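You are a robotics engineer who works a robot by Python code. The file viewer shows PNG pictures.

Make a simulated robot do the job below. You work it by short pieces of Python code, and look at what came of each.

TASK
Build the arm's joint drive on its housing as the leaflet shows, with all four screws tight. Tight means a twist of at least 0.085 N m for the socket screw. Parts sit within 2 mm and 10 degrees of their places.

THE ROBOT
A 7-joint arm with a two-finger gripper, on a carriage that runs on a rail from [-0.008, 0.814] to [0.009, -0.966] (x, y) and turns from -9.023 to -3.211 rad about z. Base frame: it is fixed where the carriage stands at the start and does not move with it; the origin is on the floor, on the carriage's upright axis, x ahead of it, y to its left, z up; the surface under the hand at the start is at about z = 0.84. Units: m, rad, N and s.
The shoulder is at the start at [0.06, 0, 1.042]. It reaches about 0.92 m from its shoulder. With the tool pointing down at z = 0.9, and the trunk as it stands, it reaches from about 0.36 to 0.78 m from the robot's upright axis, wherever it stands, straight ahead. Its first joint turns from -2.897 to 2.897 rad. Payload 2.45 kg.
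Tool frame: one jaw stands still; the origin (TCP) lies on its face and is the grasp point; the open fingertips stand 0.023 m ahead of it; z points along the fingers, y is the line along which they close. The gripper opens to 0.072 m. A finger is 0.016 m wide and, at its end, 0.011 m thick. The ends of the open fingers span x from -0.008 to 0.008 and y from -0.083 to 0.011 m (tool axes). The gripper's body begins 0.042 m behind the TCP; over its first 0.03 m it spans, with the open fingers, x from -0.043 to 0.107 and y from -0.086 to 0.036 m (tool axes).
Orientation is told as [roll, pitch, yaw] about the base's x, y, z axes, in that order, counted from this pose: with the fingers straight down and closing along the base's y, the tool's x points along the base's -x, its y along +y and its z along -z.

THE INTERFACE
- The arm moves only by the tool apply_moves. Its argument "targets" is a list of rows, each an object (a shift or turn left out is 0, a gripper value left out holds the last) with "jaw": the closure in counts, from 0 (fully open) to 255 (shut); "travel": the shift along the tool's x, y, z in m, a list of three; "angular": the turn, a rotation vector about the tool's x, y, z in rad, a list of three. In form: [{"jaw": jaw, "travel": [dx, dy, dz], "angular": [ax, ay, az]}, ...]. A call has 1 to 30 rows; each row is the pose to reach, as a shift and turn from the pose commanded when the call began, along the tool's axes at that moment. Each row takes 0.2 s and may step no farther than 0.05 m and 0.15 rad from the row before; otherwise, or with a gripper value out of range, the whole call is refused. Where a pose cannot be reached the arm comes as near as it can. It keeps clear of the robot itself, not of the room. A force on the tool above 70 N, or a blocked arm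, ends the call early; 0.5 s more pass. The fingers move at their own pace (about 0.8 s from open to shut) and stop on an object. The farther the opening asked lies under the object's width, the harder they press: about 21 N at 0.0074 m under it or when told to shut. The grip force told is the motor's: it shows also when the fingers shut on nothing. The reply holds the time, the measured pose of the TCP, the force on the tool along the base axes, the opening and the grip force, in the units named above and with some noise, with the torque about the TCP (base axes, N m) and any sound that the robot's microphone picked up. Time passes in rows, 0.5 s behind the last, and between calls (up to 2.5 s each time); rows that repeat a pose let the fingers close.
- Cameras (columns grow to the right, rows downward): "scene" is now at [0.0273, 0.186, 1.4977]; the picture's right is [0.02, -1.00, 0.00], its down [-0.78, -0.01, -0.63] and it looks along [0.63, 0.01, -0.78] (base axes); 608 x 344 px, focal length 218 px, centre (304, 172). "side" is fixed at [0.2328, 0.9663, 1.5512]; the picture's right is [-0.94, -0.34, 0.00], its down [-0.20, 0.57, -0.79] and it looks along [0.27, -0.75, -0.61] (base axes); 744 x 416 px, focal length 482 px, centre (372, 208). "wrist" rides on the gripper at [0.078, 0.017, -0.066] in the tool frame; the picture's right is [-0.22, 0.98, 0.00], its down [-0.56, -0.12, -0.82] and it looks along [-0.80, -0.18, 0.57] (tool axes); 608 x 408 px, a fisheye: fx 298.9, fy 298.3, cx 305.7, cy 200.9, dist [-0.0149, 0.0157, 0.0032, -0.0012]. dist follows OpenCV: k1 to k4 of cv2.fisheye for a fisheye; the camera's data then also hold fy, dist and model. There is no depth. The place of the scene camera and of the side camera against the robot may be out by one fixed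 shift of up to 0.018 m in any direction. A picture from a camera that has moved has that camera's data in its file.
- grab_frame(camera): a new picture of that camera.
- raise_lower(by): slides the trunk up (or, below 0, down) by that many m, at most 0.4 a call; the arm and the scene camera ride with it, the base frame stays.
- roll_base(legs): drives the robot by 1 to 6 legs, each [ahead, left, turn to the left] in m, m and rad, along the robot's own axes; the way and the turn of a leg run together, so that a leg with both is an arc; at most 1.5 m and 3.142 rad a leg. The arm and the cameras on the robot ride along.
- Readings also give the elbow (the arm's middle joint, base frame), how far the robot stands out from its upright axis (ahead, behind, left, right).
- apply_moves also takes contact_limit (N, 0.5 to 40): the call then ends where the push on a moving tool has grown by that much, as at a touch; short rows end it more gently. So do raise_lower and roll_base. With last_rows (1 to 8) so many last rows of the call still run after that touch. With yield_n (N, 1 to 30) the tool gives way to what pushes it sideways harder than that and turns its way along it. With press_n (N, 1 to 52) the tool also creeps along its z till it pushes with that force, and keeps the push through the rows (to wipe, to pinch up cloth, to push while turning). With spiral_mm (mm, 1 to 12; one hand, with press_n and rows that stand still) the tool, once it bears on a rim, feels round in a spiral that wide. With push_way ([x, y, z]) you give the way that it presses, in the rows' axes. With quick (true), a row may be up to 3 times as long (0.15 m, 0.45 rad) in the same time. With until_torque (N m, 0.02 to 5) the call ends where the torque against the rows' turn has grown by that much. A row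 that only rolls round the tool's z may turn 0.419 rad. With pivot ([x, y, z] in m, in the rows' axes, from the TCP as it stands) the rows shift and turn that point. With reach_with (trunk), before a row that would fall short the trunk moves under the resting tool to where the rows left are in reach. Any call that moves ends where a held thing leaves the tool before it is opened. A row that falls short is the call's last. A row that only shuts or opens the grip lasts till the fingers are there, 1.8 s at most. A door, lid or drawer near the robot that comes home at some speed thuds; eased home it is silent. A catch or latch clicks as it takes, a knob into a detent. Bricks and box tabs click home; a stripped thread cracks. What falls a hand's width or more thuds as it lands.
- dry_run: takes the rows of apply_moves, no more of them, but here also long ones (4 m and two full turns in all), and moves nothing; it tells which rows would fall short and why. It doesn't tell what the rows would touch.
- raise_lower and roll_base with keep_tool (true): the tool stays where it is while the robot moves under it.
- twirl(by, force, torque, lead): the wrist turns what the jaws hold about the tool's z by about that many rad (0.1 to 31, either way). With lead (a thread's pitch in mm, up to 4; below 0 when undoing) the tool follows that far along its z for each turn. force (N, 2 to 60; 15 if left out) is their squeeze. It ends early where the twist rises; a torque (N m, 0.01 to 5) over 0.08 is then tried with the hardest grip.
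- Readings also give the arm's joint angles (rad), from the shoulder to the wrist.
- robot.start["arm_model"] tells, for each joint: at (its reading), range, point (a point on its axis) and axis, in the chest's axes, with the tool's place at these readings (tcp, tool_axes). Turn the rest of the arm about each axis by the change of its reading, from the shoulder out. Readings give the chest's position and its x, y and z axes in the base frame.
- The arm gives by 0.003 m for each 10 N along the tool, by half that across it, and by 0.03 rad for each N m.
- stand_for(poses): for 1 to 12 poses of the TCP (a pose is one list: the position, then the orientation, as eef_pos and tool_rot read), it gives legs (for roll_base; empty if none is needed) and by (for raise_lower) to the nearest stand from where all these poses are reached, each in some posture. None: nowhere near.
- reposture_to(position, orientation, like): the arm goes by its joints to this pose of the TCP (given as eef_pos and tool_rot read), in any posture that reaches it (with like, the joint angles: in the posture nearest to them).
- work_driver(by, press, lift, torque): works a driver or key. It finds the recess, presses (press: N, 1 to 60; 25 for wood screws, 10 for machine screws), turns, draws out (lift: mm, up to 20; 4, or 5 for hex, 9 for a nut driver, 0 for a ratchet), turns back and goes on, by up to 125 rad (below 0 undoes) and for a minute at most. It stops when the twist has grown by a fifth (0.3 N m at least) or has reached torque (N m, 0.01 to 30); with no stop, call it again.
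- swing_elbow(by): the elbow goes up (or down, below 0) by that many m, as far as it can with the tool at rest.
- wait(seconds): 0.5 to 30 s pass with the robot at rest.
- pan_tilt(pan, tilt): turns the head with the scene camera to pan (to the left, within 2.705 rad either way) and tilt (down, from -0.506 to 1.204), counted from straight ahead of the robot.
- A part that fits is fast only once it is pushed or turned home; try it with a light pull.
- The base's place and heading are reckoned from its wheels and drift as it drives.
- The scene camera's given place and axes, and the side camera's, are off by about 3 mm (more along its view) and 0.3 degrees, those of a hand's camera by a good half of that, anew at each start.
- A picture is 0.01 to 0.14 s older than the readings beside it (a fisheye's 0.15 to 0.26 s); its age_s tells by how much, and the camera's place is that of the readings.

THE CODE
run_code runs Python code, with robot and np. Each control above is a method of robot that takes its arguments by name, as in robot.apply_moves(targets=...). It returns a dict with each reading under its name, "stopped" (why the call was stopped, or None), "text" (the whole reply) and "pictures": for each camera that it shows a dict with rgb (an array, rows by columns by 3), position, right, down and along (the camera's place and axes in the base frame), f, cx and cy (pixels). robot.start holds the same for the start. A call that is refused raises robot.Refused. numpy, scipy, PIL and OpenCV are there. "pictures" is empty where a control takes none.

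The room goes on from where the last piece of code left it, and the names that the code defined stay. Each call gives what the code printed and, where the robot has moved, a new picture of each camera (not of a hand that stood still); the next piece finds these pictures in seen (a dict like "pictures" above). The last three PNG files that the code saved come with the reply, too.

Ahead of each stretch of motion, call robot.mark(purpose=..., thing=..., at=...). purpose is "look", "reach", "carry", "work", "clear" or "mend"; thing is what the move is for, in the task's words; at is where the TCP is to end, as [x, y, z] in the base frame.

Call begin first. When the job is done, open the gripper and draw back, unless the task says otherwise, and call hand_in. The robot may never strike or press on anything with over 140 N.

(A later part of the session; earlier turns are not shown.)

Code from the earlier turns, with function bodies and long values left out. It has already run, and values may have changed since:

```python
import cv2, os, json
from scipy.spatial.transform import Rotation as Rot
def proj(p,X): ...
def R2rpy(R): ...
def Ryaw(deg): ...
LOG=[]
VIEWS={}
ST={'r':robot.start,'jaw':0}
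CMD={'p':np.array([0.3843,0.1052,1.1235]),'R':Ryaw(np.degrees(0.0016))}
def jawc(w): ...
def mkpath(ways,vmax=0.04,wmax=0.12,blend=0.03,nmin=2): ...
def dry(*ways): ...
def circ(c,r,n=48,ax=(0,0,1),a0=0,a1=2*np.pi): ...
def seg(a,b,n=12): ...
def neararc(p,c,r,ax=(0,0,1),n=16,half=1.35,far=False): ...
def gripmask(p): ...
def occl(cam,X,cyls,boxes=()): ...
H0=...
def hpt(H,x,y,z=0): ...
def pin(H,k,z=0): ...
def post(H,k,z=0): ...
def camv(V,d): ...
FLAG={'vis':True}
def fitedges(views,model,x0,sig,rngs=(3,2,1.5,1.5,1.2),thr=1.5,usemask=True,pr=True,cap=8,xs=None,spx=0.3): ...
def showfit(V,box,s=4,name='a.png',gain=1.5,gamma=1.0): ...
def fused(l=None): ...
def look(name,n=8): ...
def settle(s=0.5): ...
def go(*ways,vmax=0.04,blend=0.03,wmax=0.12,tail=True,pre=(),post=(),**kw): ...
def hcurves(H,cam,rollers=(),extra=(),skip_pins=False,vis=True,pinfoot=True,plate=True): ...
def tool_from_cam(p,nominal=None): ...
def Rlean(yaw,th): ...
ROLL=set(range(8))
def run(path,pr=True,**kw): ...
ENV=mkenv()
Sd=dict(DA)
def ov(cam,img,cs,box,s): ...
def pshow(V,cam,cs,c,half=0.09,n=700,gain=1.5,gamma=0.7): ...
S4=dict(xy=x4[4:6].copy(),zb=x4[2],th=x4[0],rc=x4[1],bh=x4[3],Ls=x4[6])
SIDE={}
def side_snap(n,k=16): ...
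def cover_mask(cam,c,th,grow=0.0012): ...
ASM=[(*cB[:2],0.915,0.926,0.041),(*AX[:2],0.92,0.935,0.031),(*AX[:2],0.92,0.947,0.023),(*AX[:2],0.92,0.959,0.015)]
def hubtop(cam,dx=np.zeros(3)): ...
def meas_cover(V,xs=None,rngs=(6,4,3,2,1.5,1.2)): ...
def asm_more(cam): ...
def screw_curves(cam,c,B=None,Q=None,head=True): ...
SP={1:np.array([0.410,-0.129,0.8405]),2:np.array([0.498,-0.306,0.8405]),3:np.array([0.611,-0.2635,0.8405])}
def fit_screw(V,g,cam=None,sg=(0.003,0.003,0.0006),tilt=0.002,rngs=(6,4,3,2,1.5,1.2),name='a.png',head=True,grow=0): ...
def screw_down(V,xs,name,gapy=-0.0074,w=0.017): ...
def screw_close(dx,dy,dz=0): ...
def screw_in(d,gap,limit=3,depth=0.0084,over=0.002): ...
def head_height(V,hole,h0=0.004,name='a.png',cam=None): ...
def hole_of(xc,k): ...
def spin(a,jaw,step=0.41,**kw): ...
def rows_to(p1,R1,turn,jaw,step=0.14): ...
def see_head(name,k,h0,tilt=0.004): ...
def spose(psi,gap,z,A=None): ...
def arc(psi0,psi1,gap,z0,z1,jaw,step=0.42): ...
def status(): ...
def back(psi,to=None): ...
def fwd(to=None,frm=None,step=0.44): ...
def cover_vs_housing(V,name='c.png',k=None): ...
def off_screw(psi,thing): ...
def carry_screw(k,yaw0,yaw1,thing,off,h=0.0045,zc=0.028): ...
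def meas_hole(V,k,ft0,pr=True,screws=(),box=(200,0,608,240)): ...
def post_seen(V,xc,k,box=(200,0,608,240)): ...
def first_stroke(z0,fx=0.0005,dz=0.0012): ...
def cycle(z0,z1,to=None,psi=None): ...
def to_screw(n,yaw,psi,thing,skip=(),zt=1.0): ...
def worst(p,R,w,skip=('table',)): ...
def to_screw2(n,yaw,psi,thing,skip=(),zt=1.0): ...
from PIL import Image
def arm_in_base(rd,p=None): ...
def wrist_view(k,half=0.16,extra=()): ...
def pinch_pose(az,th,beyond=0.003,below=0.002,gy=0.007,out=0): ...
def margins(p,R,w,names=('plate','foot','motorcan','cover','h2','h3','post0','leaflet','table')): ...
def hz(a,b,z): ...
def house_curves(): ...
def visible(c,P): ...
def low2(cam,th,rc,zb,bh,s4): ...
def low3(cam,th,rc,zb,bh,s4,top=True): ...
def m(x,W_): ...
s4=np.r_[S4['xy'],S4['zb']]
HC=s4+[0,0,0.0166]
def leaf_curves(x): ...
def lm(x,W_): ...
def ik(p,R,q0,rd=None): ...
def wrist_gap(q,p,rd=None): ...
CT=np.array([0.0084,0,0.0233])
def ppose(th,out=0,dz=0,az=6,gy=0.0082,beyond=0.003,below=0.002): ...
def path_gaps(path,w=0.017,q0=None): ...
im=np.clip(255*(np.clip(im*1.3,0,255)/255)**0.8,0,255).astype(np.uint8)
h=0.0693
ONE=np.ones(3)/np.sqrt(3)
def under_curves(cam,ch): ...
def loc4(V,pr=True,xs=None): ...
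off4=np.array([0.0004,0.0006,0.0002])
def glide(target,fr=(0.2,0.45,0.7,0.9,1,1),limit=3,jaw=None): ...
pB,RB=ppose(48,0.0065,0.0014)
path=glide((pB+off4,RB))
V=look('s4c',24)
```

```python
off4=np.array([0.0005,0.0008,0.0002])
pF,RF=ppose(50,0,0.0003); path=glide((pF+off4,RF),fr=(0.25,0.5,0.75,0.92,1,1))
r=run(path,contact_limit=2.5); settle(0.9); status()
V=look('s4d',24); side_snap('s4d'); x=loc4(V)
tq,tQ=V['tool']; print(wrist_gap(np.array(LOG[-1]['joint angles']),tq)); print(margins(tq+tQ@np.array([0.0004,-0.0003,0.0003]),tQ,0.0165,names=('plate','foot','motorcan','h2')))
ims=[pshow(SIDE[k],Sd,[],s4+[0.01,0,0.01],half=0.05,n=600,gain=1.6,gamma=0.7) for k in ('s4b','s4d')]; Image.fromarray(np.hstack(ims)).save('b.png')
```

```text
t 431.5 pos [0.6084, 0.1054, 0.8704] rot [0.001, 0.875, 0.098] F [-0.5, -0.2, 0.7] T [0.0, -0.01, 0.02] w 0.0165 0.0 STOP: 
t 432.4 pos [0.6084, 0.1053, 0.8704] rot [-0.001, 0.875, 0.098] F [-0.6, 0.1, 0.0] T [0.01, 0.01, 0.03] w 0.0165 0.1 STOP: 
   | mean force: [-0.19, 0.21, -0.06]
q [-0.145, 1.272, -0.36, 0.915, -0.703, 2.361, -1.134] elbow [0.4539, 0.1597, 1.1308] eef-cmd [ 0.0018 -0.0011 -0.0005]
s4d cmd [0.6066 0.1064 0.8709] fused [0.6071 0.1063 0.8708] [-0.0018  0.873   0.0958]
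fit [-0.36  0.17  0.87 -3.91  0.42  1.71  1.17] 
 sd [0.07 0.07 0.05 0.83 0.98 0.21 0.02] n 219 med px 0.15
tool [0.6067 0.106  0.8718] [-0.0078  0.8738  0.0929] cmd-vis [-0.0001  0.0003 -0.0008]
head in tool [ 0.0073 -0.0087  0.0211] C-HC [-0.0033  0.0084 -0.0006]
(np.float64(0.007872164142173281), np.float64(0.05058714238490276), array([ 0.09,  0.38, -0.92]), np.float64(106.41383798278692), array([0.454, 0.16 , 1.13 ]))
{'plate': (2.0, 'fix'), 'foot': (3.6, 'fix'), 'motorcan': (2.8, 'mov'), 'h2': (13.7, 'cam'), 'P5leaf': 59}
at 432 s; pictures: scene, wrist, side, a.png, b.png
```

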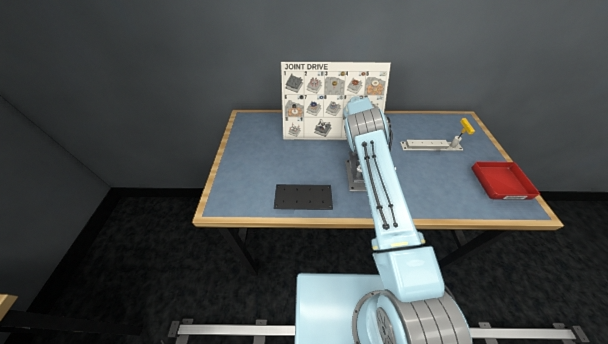

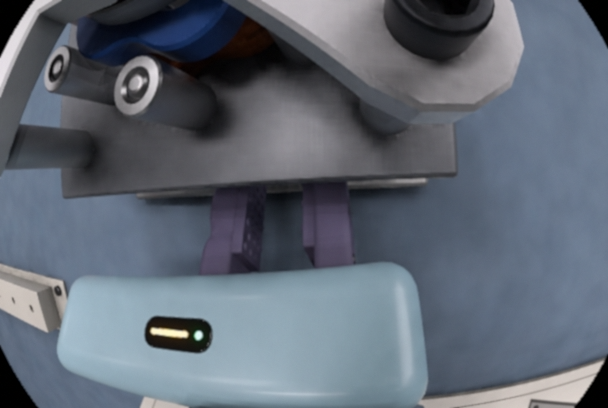

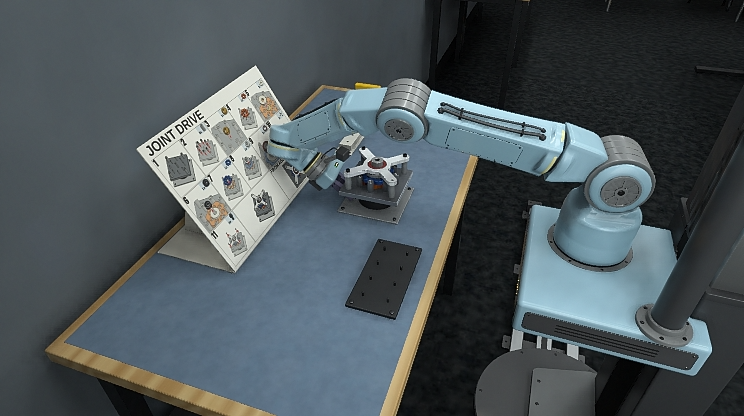

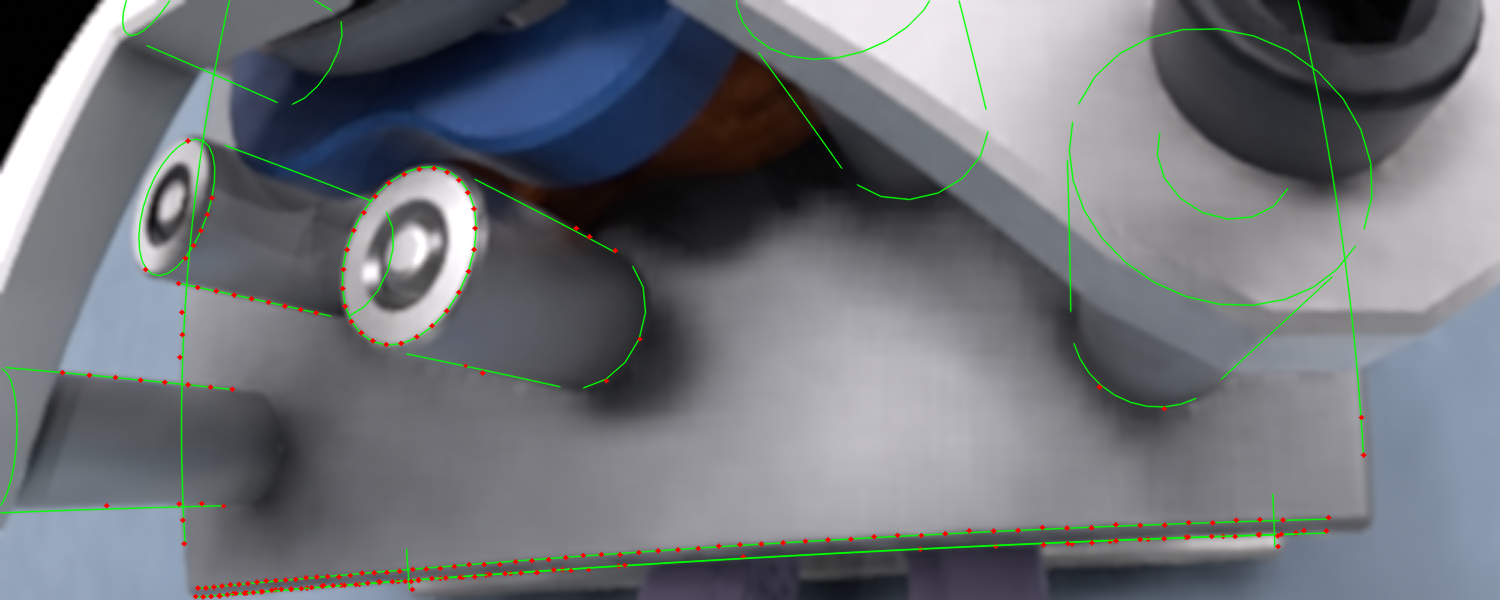

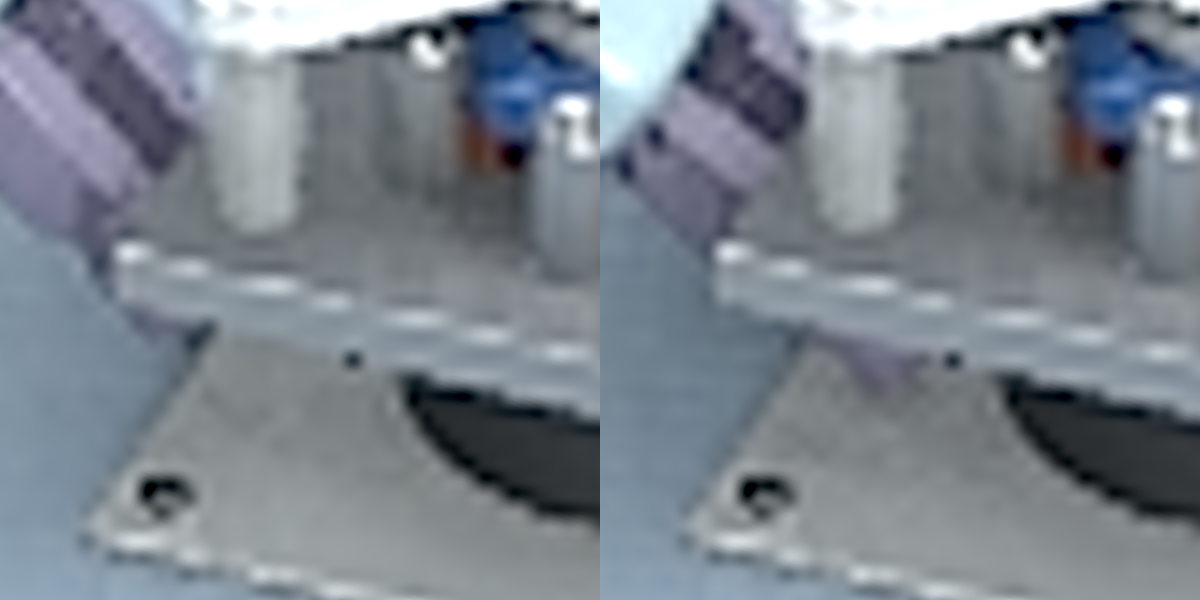

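```python
p0=CMD['p'].copy(); R=CMD['R']; d=R@np.array([-0.0002,-0.0032,0.0003])
r=run([(p0+d*0.5,R,ST['jaw']),(p0+d,R,ST['jaw']),(p0+d,R,jawc(0.0125)),(p0+d,R,jawc(0.0125)),(p0+d,R,255),(p0+d,R,255),(p0+d,R,255)])
V=look('s4e',16); side_snap('s4e'); x=loc4(V)
ims=[pshow(SIDE[k],Sd,[],s4+[0.01,0,0.01],half=0.05,n=600,gain=1.6,gamma=0.7) for k in ('s4d','s4e')]; Image.fromarray(np.hstack(ims)).save('b.png')
```

```text
t 434.4 pos [0.6078, 0.1025, 0.8702] rot [-0.001, 0.875, 0.098] F [-0.2, 0.4, 0.6] T [-0.02, -0.01, -0.03] w 0.0084 20.0 STOP: 
   | mean force: [0.1, -0.09, -0.04]
s4e cmd [0.6068 0.1032 0.8706] fused [0.6068 0.1031 0.8703] [-0.002   0.8748  0.0959]
fit [0.04 0.29 1.7  0.47 2.41 1.9  1.17] 
 sd [0.07 0.06 0.06 0.88 1.   0.2  0.02] n 228 med px 0.17
tool [0.6067 0.1035 0.872 ] [-0.0009  0.8772  0.0987] cmd-vis [ 0.0001 -0.0003 -0.0014]
head in tool [ 0.0069 -0.0061  0.021 ] C-HC [-0.0033  0.0058 -0.0003]
at 434 s; pictures: scene, wrist, side, a.png, b.png
```

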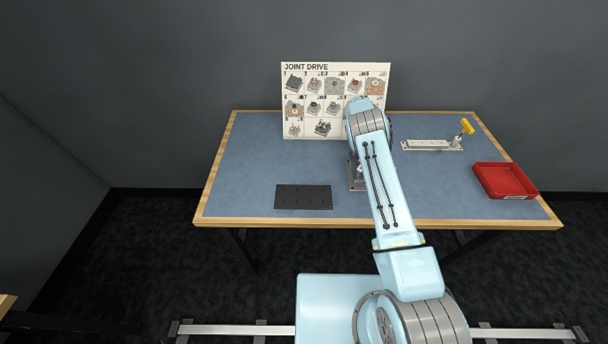

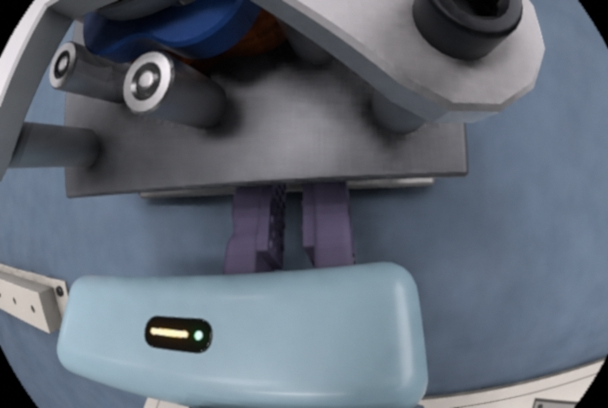

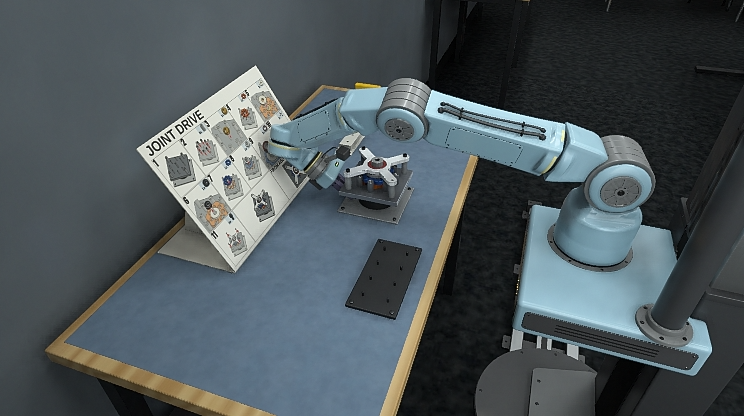

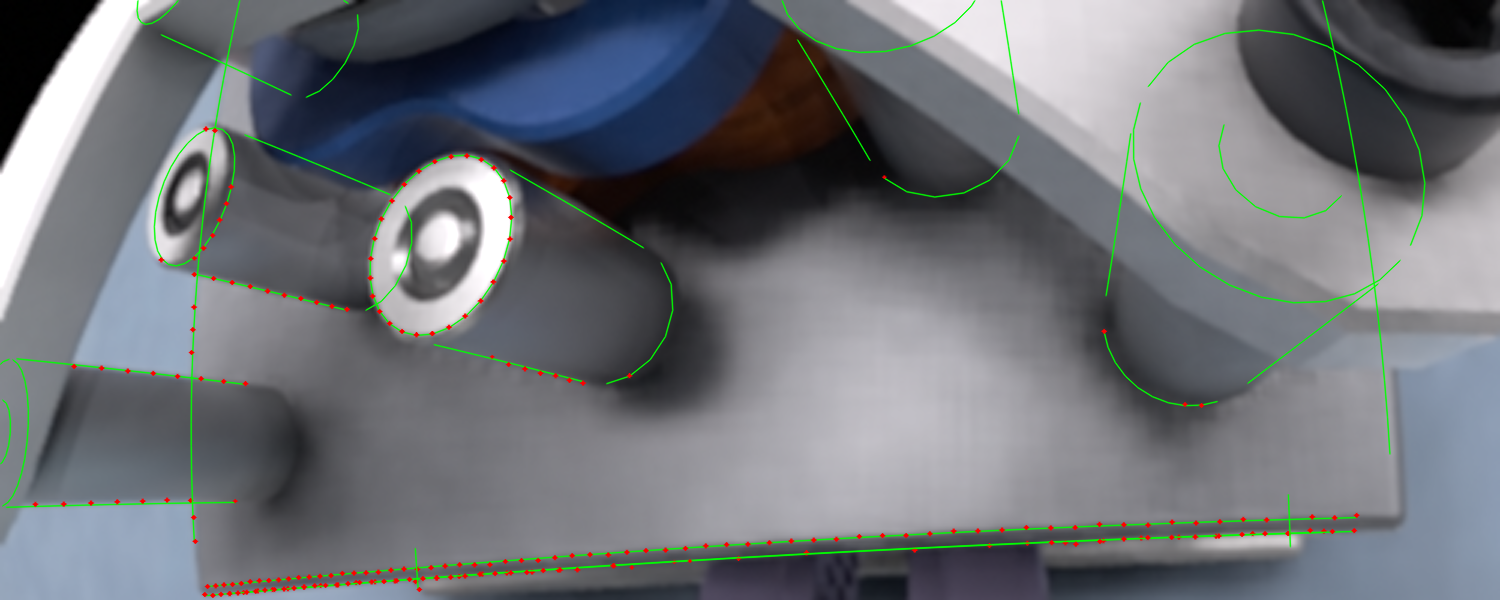

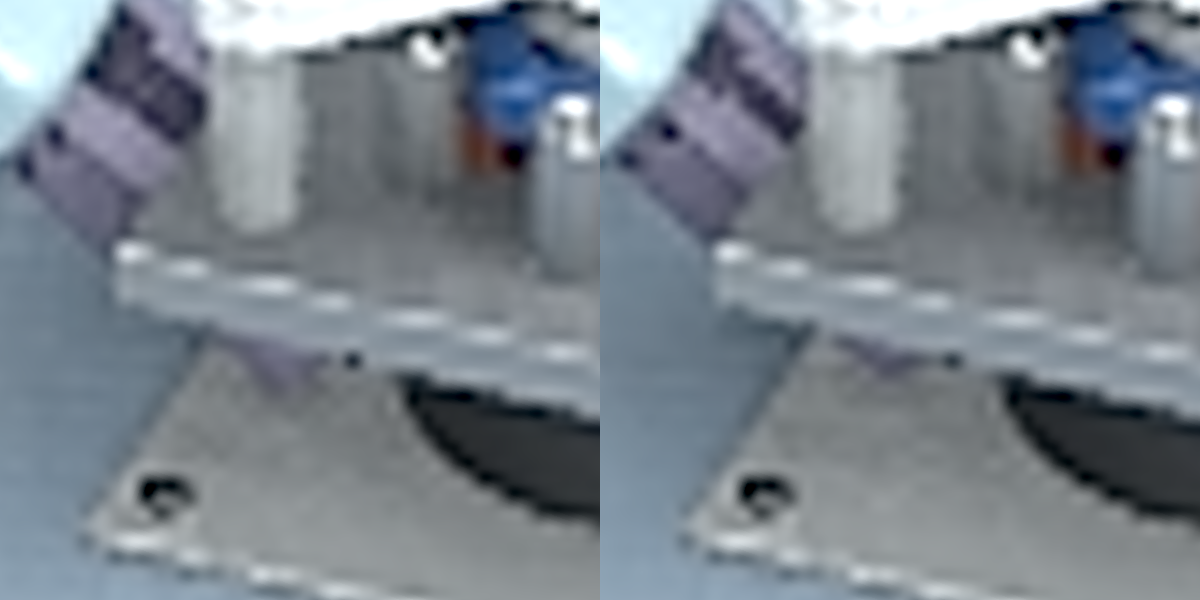

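```python
tq,tQ=VIEWS['s4e']['tool']
hT=np.array([0.0071,-0.0046,0.0210]); uT=VIEWS['s4d']['tool'][1].T@np.array([0,0,1.0]); uT[1]=0; uT/=np.linalg.norm(uT); tipT=hT-0.0166*uT; print(uT,tipT)
def hpose(hc,az,th): R=Rlean(az,-th); return np.array(hc)-R@hT,R
h0=CMD['p']+CMD['R']@hT; print(h0,HC)
u6=np.array([np.cos(0.105),np.sin(0.105),0])
out_ways=[hpose(h0+u6*0.0035+[0,0,0.0022],6,49.3),hpose(h0+u6*0.009+[0,0,0.004],6,47),hpose(h0+u6*0.016+[0,0,0.006],6,44),hpose(h0+u6*0.022+[0,0,0.0075],6,42)]
SD4=np.array([0.588,0.205,0.8405])
car_ways=[hpose(h0+u6*0.024+[0,0.03,0.009],10,41),hpose([0.607,0.175,0.873],22,43),hpose(SD4+[0.002,-0.002,0.0166+0.011],30,49),hpose(SD4+[0,0,0.0166+0.005],30,50)]
dv=CMD['p']-tq
path=mkpath(out_ways,vmax=0.005,blend=0.002,wmax=0.05); 
keep=(CMD['p'].copy(),CMD['R'].copy()); CMD['p'],CMD['R']=out_ways[-1]; path2=mkpath(car_ways,vmax=0.022,blend=0.012,wmax=0.1); CMD['p'],CMD['R']=keep
g=path_gaps([(p-dv*[1,1,0.7],R,j) for p,R,j in path+path2],w=0.009)
print([round(1000*min(float(f((p-dv*[1,1,0.7]+R@tipT)[None])[0]) for f in ENV.values()),1) for p,R,j in path+path2])
dry(*(out_ways+car_ways))
```

```text
[ 0.7668  0.     -0.6419] [-0.0056 -0.0046  0.0317]
[0.5868 0.0964 0.8625] [0.5868 0.0953 0.8639]
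[0.608 0.104 0.873] wrist 8 (2.5, 'fix', 'plate')
[0.611 0.104 0.874] wrist 9 (3.1, 'fix', 'plate')
[0.615 0.104 0.876] wrist 12 (3.9, 'fix', 'plate')
[0.619 0.105 0.878] wrist 15 (5.1, 'fix', 'plate')
[0.623 0.105 0.88 ] wrist 18 (6.6, 'fix', 'plate')
[0.626 0.105 0.881] wrist 19 (9.0, 'fix', 'plate')
[0.627 0.106 0.882] wrist 20 (10.4, 'fix', 'plate')
[0.628 0.113 0.882] wrist 21 (10.4, 'fix', 'plate')
[0.628 0.129 0.883] wrist 22 (10.2, 'fix', 'plate')
[0.627 0.149 0.884] wrist 24 (10.0, 'fix', 'plate')
[0.625 0.169 0.884] wrist 25 (12.4, 'mov', 'plate')
[0.621 0.188 0.884] wrist 27 (19.1, 'mov', 'plate')
[0.613 0.205 0.88 ] wrist 27 (17.8, 'fix', 'table')
[0.606 0.216 0.876] wrist 27 (14.2, 'fix', 'table')
[0.603 0.22  0.871] wrist 24 (9.2, 'fix', 'table')
[0.5, 2.1, 3.5, 4.7, 6.0, 6.8, 7.3, 7.7, 8.5, 9.2, 11.7, 15.8, 13.6, 10.3, 5.5]
every row is in reach
at 434 s; pictures: scene, wrist, side
```

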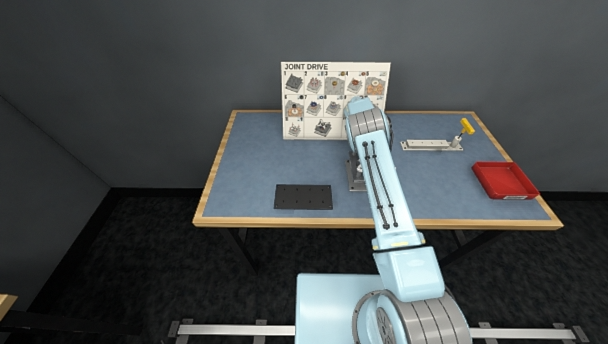

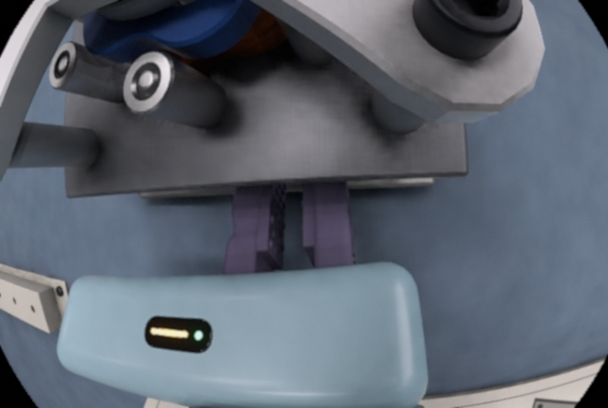

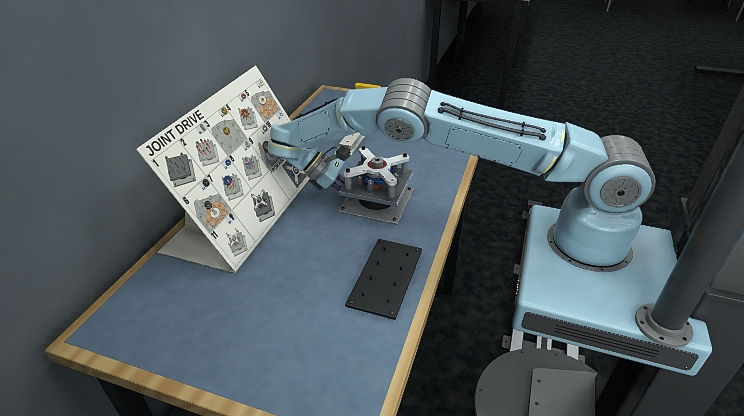

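```python
out_ways[0]=hpose(h0+u6*0.003+[0,0,0.0024],6,49.5)
robot.mark(purpose='carry',thing='fourth screw',at=list(car_ways[-1][0]-[0,0,0.005]))
path=mkpath(out_ways,vmax=0.005,blend=0.002,wmax=0.05)
r=run(path,contact_limit=4)
if not r['stopped'] and r['width']>0.008:
    r=go(*car_ways,vmax=0.022,blend=0.012,wmax=0.1); settle(0.9)
status()
V=look('s4f',24); side_snap('s4f')
im=cv2.resize(V['f32'].astype(np.float32)[70:190,235:355],None,fx=8,fy=8,interpolation=cv2.INTER_CUBIC); im=np.clip(255*(np.clip(im*1.5,0,255)/255)**0.7,0,255).astype(np.uint8); Image.fromarray(im).save('a.png')
Image.fromarray(pshow(SIDE['s4f'],Sd,[],SD4+[0.01,0,0.02],half=0.05,n=700,gain=1.6,gamma=0.7)).save('b.png')
```

```text
t 436.1 pos [0.6265, 0.1051, 0.8794] rot [0.001, 0.738, 0.099] F [-0.6, 0.4, -0.2] T [0.0, 0.0, 0.02] w 0.0084 20.7 STOP: 
t 438.6 pos [0.6066, 0.2185, 0.8692] rot [0.007, 0.878, 0.525] F [0.2, -1.0, 0.1] T [0.05, -0.03, -0.02] w 0.0084 21.1 STOP: 
t 439.5 pos [0.6065, 0.2185, 0.8693] rot [0.007, 0.878, 0.525] F [0.3, -0.4, -0.5] T [-0.01, 0.02, 0.0] w 0.0084 20.6 STOP: 
   | mean force: [0.11, -0.13, -0.01]
q [-0.382, 1.278, -0.34, 0.894, -0.812, 2.314, -1.243] elbow [0.4351, 0.2485, 1.1271] eef-cmd [ 0.0029 -0.0008 -0.0009]
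s4f cmd [0.6036 0.2193 0.8702] fused [0.6045 0.2197 0.8704] [0.0073 0.8761 0.5233]
at 440 s; pictures: scene, wrist, side, a.png, b.png
```

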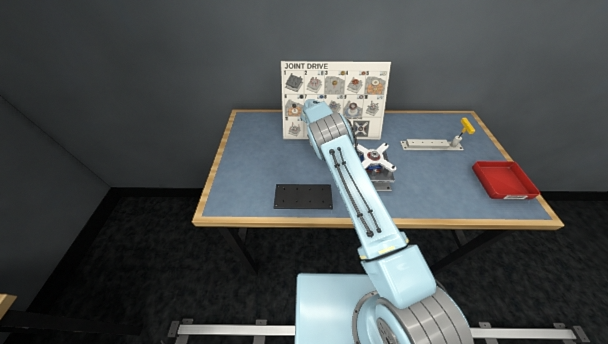

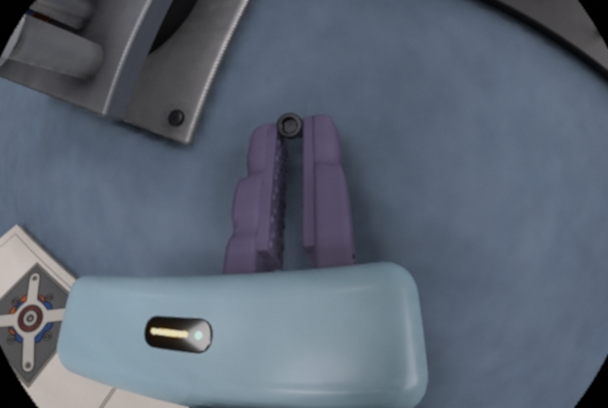

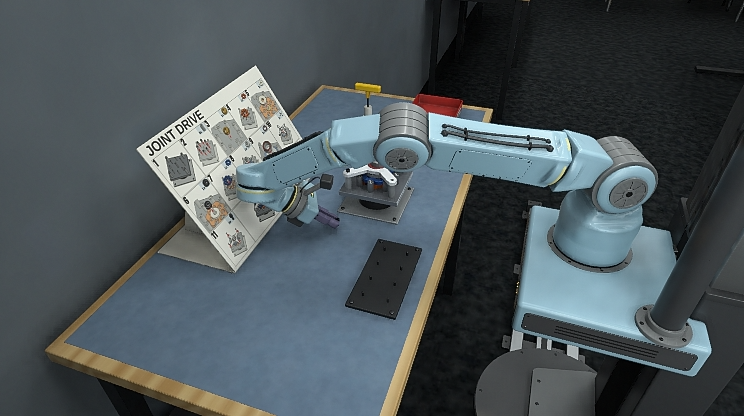

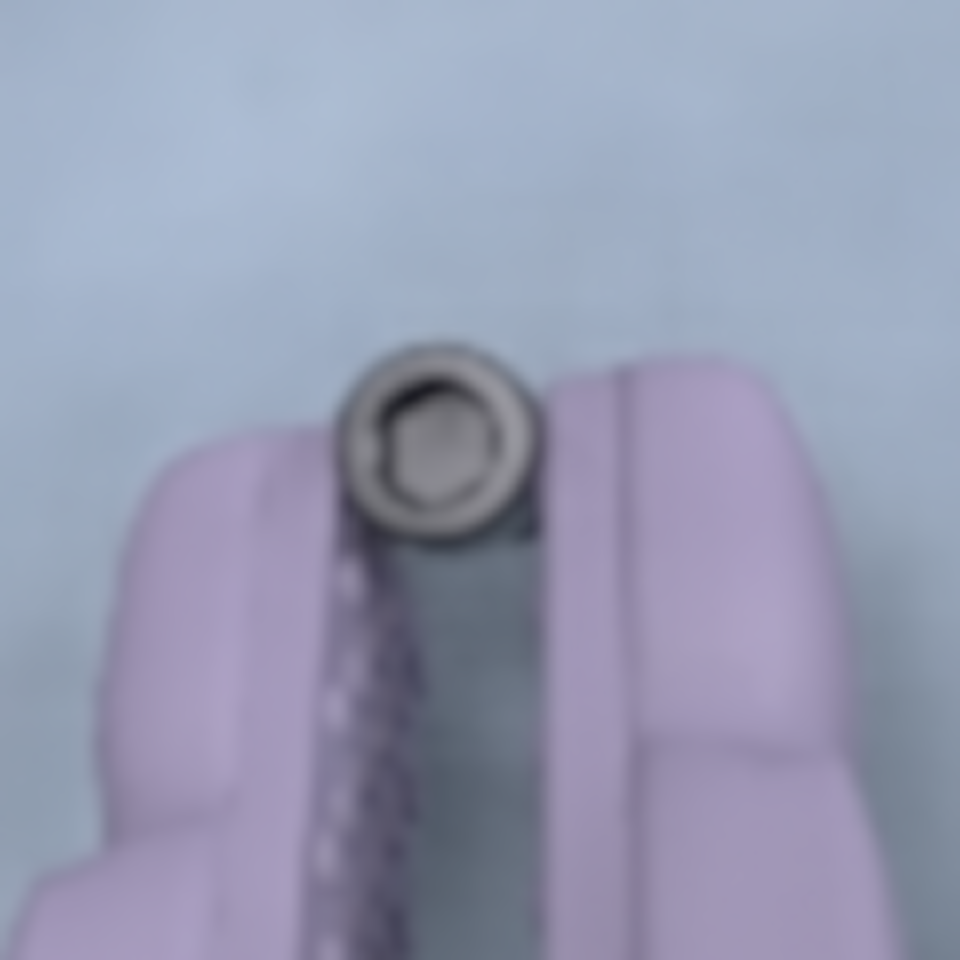

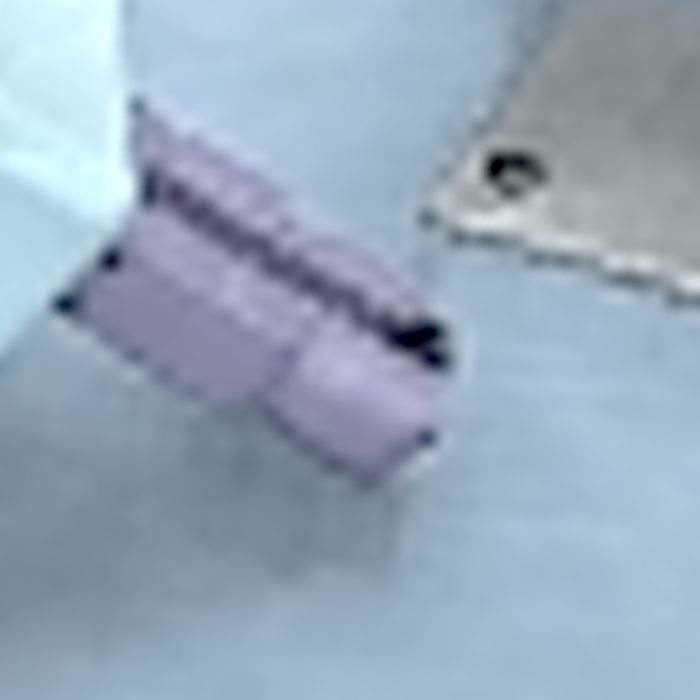

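```python
tp,tR=V['fp']; W_=dict(V); W_.pop('sm',None); W_['gm']=np.zeros(V['rgb'].shape[:2],np.uint8)
def m4(x,W_):
    Q=Rot.from_rotvec([x[3],x[4],0]).as_matrix(); c=tp+tR@x[:3]; cm={'position':Q.T@(W_['position']-c)}; T=lambda q: c+q@Q.T; Z=lambda z:np.array([0,0,z])
    out=[(T(neararc(cm,Z(0.0025),0.00445,far=True,half=1.5,n=20)),'abs',None),(T(neararc(cm,Z(-0.0027),0.0045,half=1.2,n=16)),'abs',None),(T(circ(Z(0.0028),0.0040,30)),'abs',None)]
    out.append((T(circ(Z(-0.0164),0.0026,24)),'abs',np.zeros(24)))
    return out
x4=fitedges([W_],m4,[*hT,0,0],[0.001,0.0005,0.001,0.002,0.002],rngs=(2.5,1.5,1.2,1.0),thr=1.5,cap=10)
showfit(W_,(268,104,316,152),s=20,name='a.png',gain=1.7,gamma=0.7)
im=cv2.resize(V['f32'].astype(np.float32)[104:152,268:316],None,fx=20,fy=20,interpolation=cv2.INTER_CUBIC); im=np.clip(255*(np.clip(im*2.2,0,255)/255)**0.9,0,255).astype(np.uint8); Image.fromarray(im).save('b.png')
```

```text
fit [ 7.55 -4.62 20.58  0.04  0.07] 
 sd [0.38 0.12 0.51 1.99 2.  ] n 27 med px 0.22
at 440 s; pictures: a.png, b.png
```

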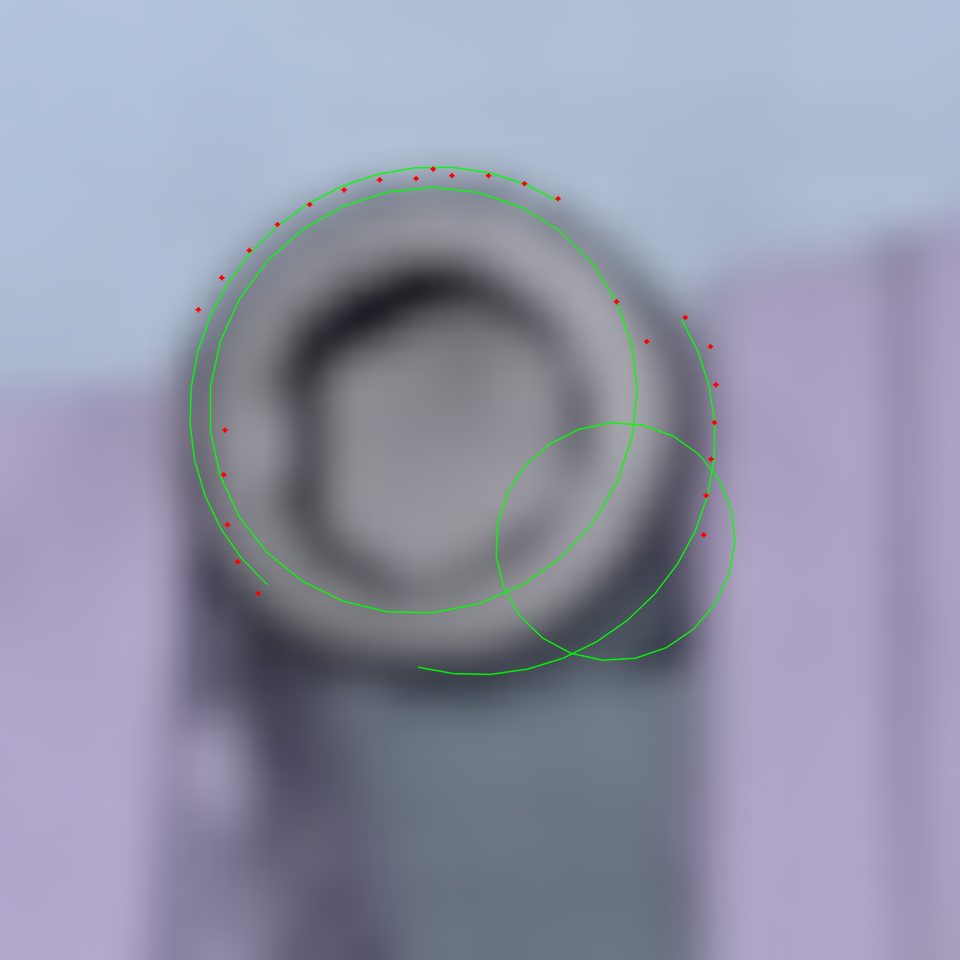

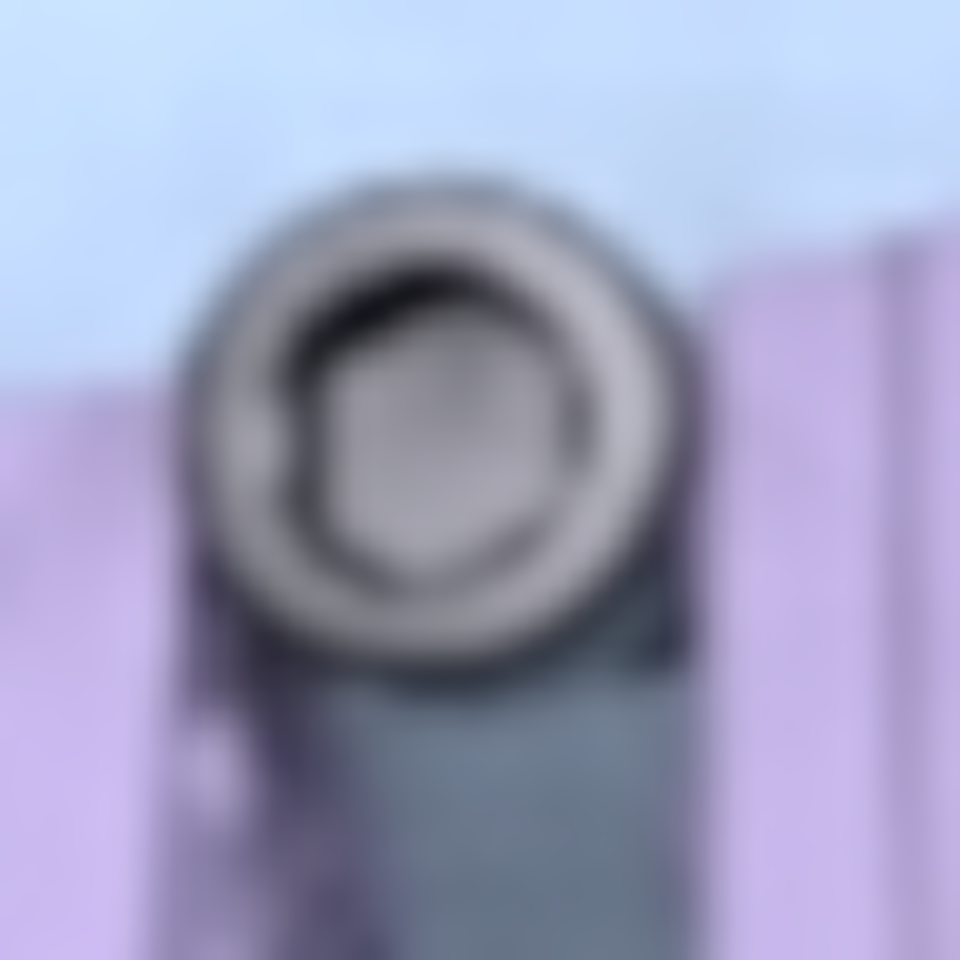

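```python
p0=CMD['p'].copy(); R=CMD['R']; z0=fused()[2]
r=run([(p0-[0,0,z],R,255) for z in (0.0015,0.003,0.004,0.0048,0.0055,0.0062,0.0069,0.0076)],contact_limit=2); settle(0.5); print('went',1000*(z0-fused()[2])); status()
V=look('s4g',16)
im=cv2.resize(V['f32'].astype(np.float32)[104:152,268:316],None,fx=16,fy=16,interpolation=cv2.INTER_CUBIC); im=np.clip(255*(np.clip(im*2.2,0,255)/255)**0.9,0,255).astype(np.uint8); Image.fromarray(im).save('b.png')
print('tip z',(fused()+R@tipT))
```

```text
t 441.4 pos [0.6046, 0.2174, 0.8634] rot [0.007, 0.878, 0.525] F [0.3, -0.8, 0.5] T [-0.01, 0.04, -0.02] w 0.0084 20.5 STOP: stopped in row 7: the force on the tool changed by as much as was asked; the commanded pose now lies on the row's line, as far along as the tool got
t 441.9 pos [0.6052, 0.2185, 0.865] rot [0.007, 0.878, 0.525] F [0.3, 0.5, 0.4] T [0.02, 0.01, 0.02] w 0.0084 21.1 STOP: 
   | mean force: [0.26, 0.44, -0.15]
went 4.7360192331924456
q [-0.38, 1.285, -0.339, 0.892, -0.805, 2.306, -1.234] elbow [0.4323, 0.2493, 1.1197] eef-cmd [ 0.0016 -0.0008 -0.0006]
s4g cmd [0.6036 0.2193 0.8656] fused [0.6045 0.2192 0.8657] [0.0062 0.877  0.522 ]
tip z [0.5889 0.2049 0.8411]
at 442 s; pictures: scene, wrist, side, b.png
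```

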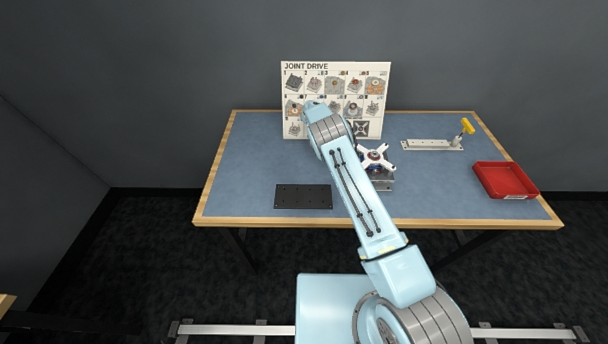

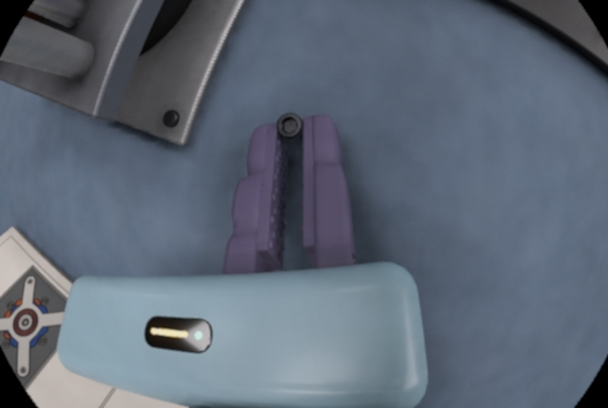

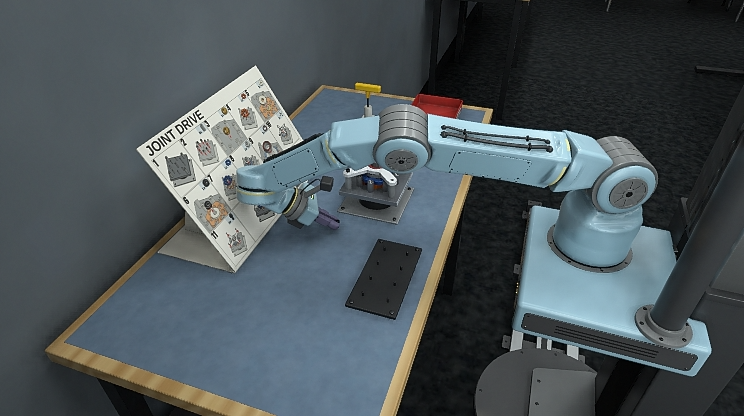

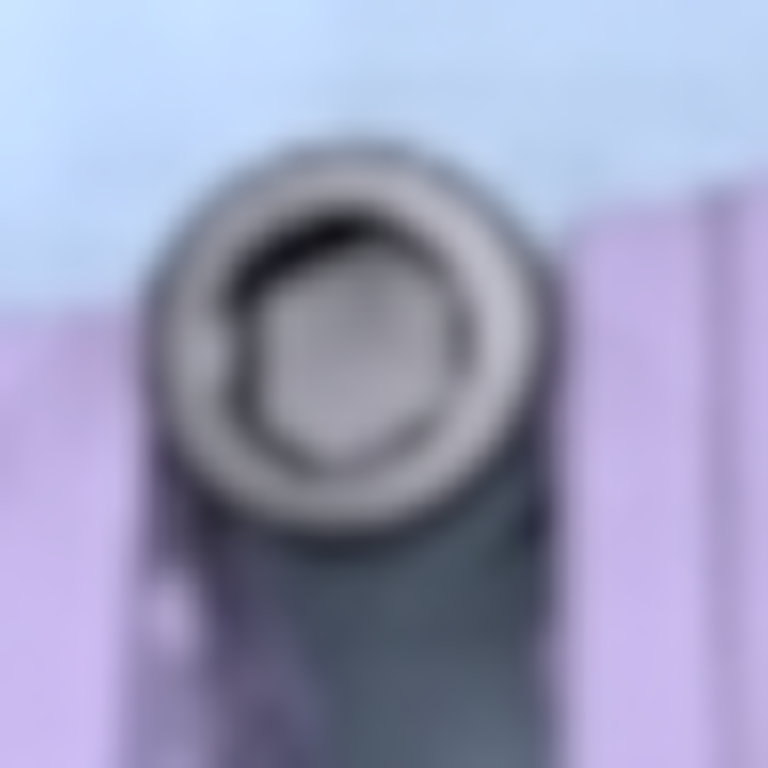

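```python
def loc_low(V,box=(0,0,260,160)):
    W_=dict(V); W_.pop('sm',None); W_['gm']=gripmask(dict(rgb=V['rgb']))|cover_mask(V,hpt(H0,0,0,0.0361),H0['yaw']+np.pi/4)
    def m(x,W_):
        cam=camv(W_,x); cs=low3(cam,S4['th'],S4['rc'],S4['zb'],S4['bh'],np.array([0.3,0.3]))
        bh=S4['bh']; zb=S4['zb']
        cs.append((seg(hz(bh-0.0003,bh-0.002,zb-0.0003),hz(bh-0.0003,0.045,zb-0.0003),20),'abs',None))
        return cam,cs
    x=fitedges([W_],m,np.zeros(6),[0.0015,0.0015,0.0015,0.003,0.003,0.004],rngs=(5,4,3,2,1.5,1.2),thr=0.9,cap=5)
    cam=camv(W_,x); V['tool']=tool_from_cam(cam,False); showfit(W_,box,s=5,name='a.png',gain=1.4,gamma=0.8)
    tq,tQ=V['tool']; print('tool',tq,R2rpy(tQ),'fused-vis',V['fp'][0]-tq,'tip',tq+tQ@tipT); return x
x=loc_low(VIEWS['s4f']); x=loc_low(V)
print(LOG[-2]['text'])
```

```text
fit [-0.89  3.76  5.81  1.92 12.92  3.79] 
 sd [0.16 0.39 0.15 1.95 0.9  0.76] n 134 med px 0.19
tool [0.6023 0.2237 0.8761] [0.0202 0.8863 0.537 ] fused-vis [ 0.0022 -0.004  -0.0057] tip [0.5863 0.2095 0.8516]
fit [-0.92  2.01  1.68 -1.55 15.15  1.98] 
 sd [0.11 0.23 0.15 1.39 0.64 0.73] n 120 med px 0.17
tool [0.602  0.221  0.8673] [0.0161 0.8908 0.5316] fused-vis [ 0.0024 -0.0019 -0.0016] tip [0.5859 0.2068 0.843 ]
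time_s: 441.4
eef_pos: [0.6046, 0.2174, 0.8634]
tool_rot: [0.007, 0.878, 0.525]
ft_force: [0.3, -0.8, 0.5]
ft_torque: [-0.01, 0.04, -0.02]
width: 0.0084
finger_force: 20.5
joint angles: [-0.38, 1.281, -0.339, 0.901, -0.799, 2.295, -1.229]
elbow: [0.4342, 0.2506, 1.1216]
joints allow a turn about the tool's z of: [5.061, -1.92]
trunk travel left (down, up): [-0.525, 0.065]
robot x, y, heading: [0.0021, 0.1136, 0.003]
stands out: [0.788, 0.228, 0.911, 1.29]
chest position: [-0.0002, 0.1139, 1.0425]
chest axes: [[1.0, 0.0025, 0.0], [-0.0025, 1.0, 0.0], [0.0, 0.0, 1.0]]
head pan, tilt: [0.016, 0.892]
stopped in row 7: the force on the tool changed by as much as was asked; the commanded pose now lies on the row's line, as far along as the tool got
at 442 s; pictures: a.png
```

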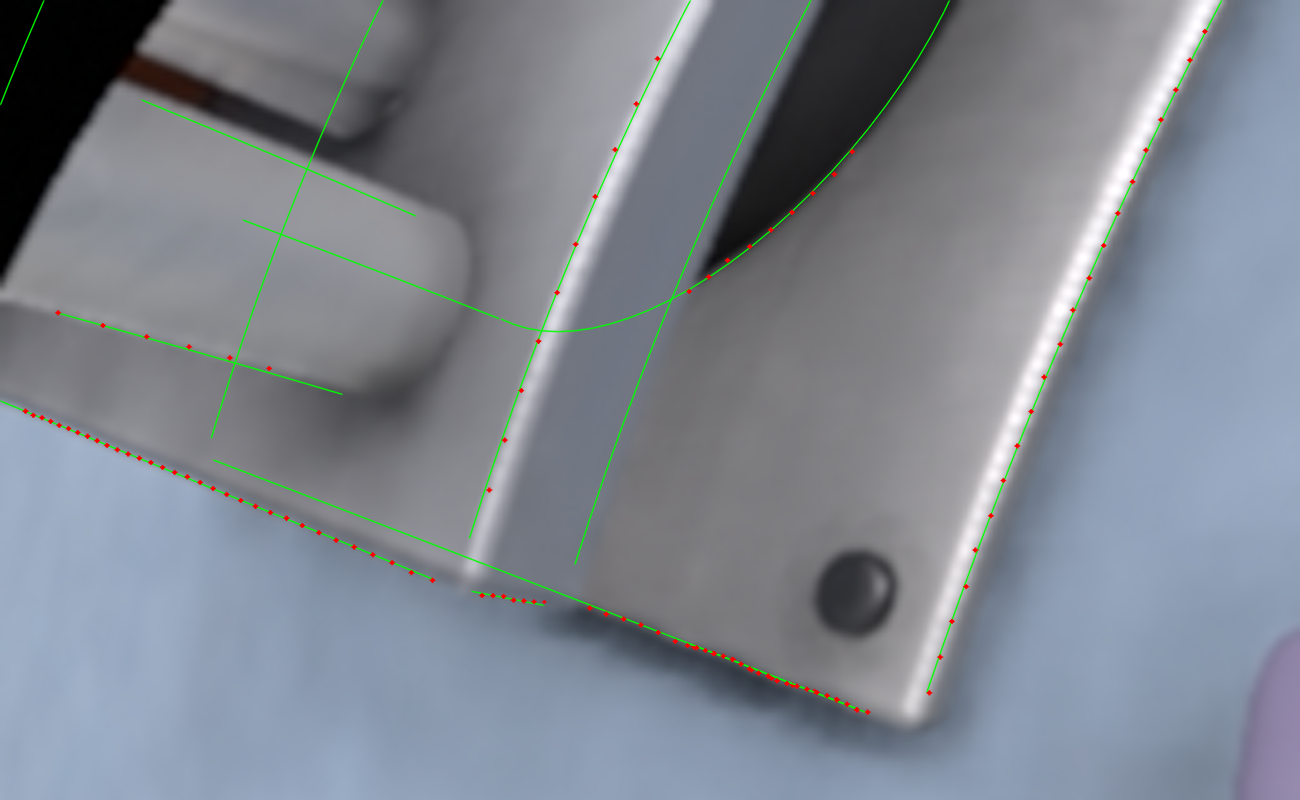

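```python
p0=CMD['p'].copy(); R=CMD['R']
r=run([(p0-[0,0,z],R,255) for z in (0.0004,0.0008,0.0012,0.0012,0.0012,0.0012)]); status()
```

```text
t 443.2 pos [0.6049, 0.2183, 0.8649] rot [0.005, 0.878, 0.523] F [-0.2, -0.2, 2.4] T [-0.04, 0.04, 0.01] w 0.0084 20.9 STOP: 
   | mean force: [-0.22, 0.12, 2.36]
q [-0.38, 1.285, -0.339, 0.894, -0.805, 2.304, -1.232] elbow [0.4323, 0.2493, 1.1197] eef-cmd [ 0.0013 -0.001   0.0005]
at 443 s; pictures: scene, wrist, side
```

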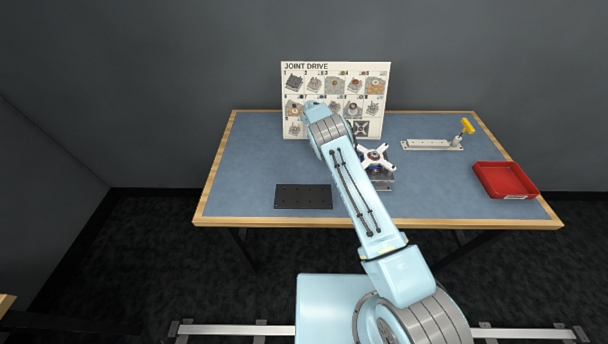

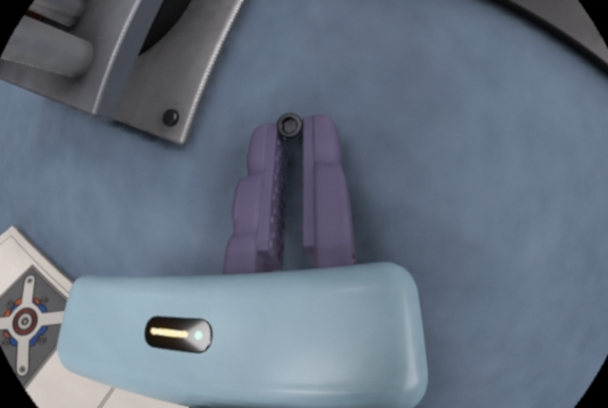

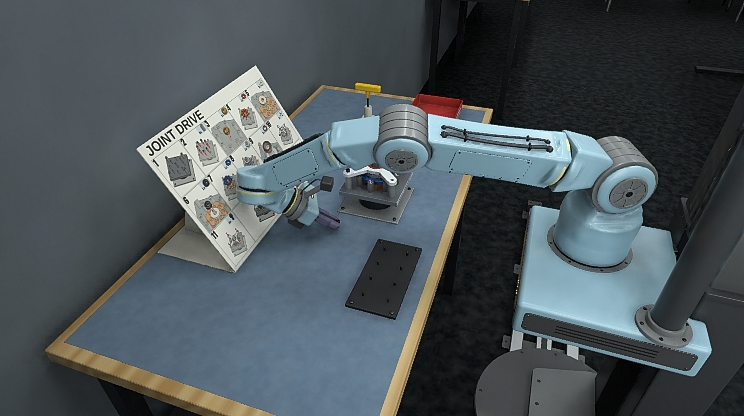

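```python
SP[4]=np.r_[(fused()+CMD['R']@tipT)[:2],0.8405]; print(SP[4])
for yaw in (-30,-15,0,15,30,45):
    Rs=Ryaw(yaw); pg=SP[4]-Rs@np.array([0.0004,-0.0074,0.038]); print(yaw,worst(pg,Rs,0.017,('table',)))
p0=CMD['p'].copy(); R=CMD['R']; JW=jawc(0.017)
robot.mark(purpose='clear',thing='fourth screw',at=list(p0+R@np.array([0,0.0035,-0.012])))
up=np.array([0,0,0.0005])
r=run([(p0+up,R,255),(p0+up,R,JW),(p0+up+R@np.array([0,0.001,0]),R,JW),(p0+up*2+R@np.array([0,0.0033,0]),R,JW)])
V=look('s4h',8)
im=cv2.resize(V['f32'].astype(np.float32)[90:160,245:325],None,fx=10,fy=10,interpolation=cv2.INTER_CUBIC); im=np.clip(255*(np.clip(im*2.0,0,255)/255)**0.9,0,255).astype(np.uint8); Image.fromarray(im).save('b.png')
```

```text
[0.5886 0.2045 0.8405]
-30 [(-2.9, 'body', 'cover'), (-0.5, 'motor', 'cover'), (3.5, 'motor', 'post0')]
-15 [(-5.8, 'body', 'post0'), (-3.4, 'body', 'cover'), (0.9, 'body', 'h2')]
0 [(-5.9, 'body', 'post0'), (-3.4, 'body', 'cover'), (0.6, 'body', 'h2')]
15 [(-5.4, 'body', 'post0'), (-3.4, 'body', 'cover'), (2.3, 'body', 'h2')]
30 [(0.2, 'body', 'cover'), (4.2, 'body', 'post0'), (6.7, 'body', 'h2')]
45 [(3.1, 'cam', 'cover'), (12.2, 'cam', 'post1'), (15.6, 'body', 'cover')]
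t 444.6 pos [0.6051, 0.2209, 0.8647] rot [0.005, 0.878, 0.523] F [-0.2, 0.1, -0.7] T [-0.01, 0.0, 0.02] w 0.0166 0.1 STOP: 
s4h cmd [0.6019 0.2222 0.8654] fused [0.6028 0.2218 0.8655] [0.0045 0.8773 0.5201]
at 445 s; pictures: scene, wrist, side, b.png
```

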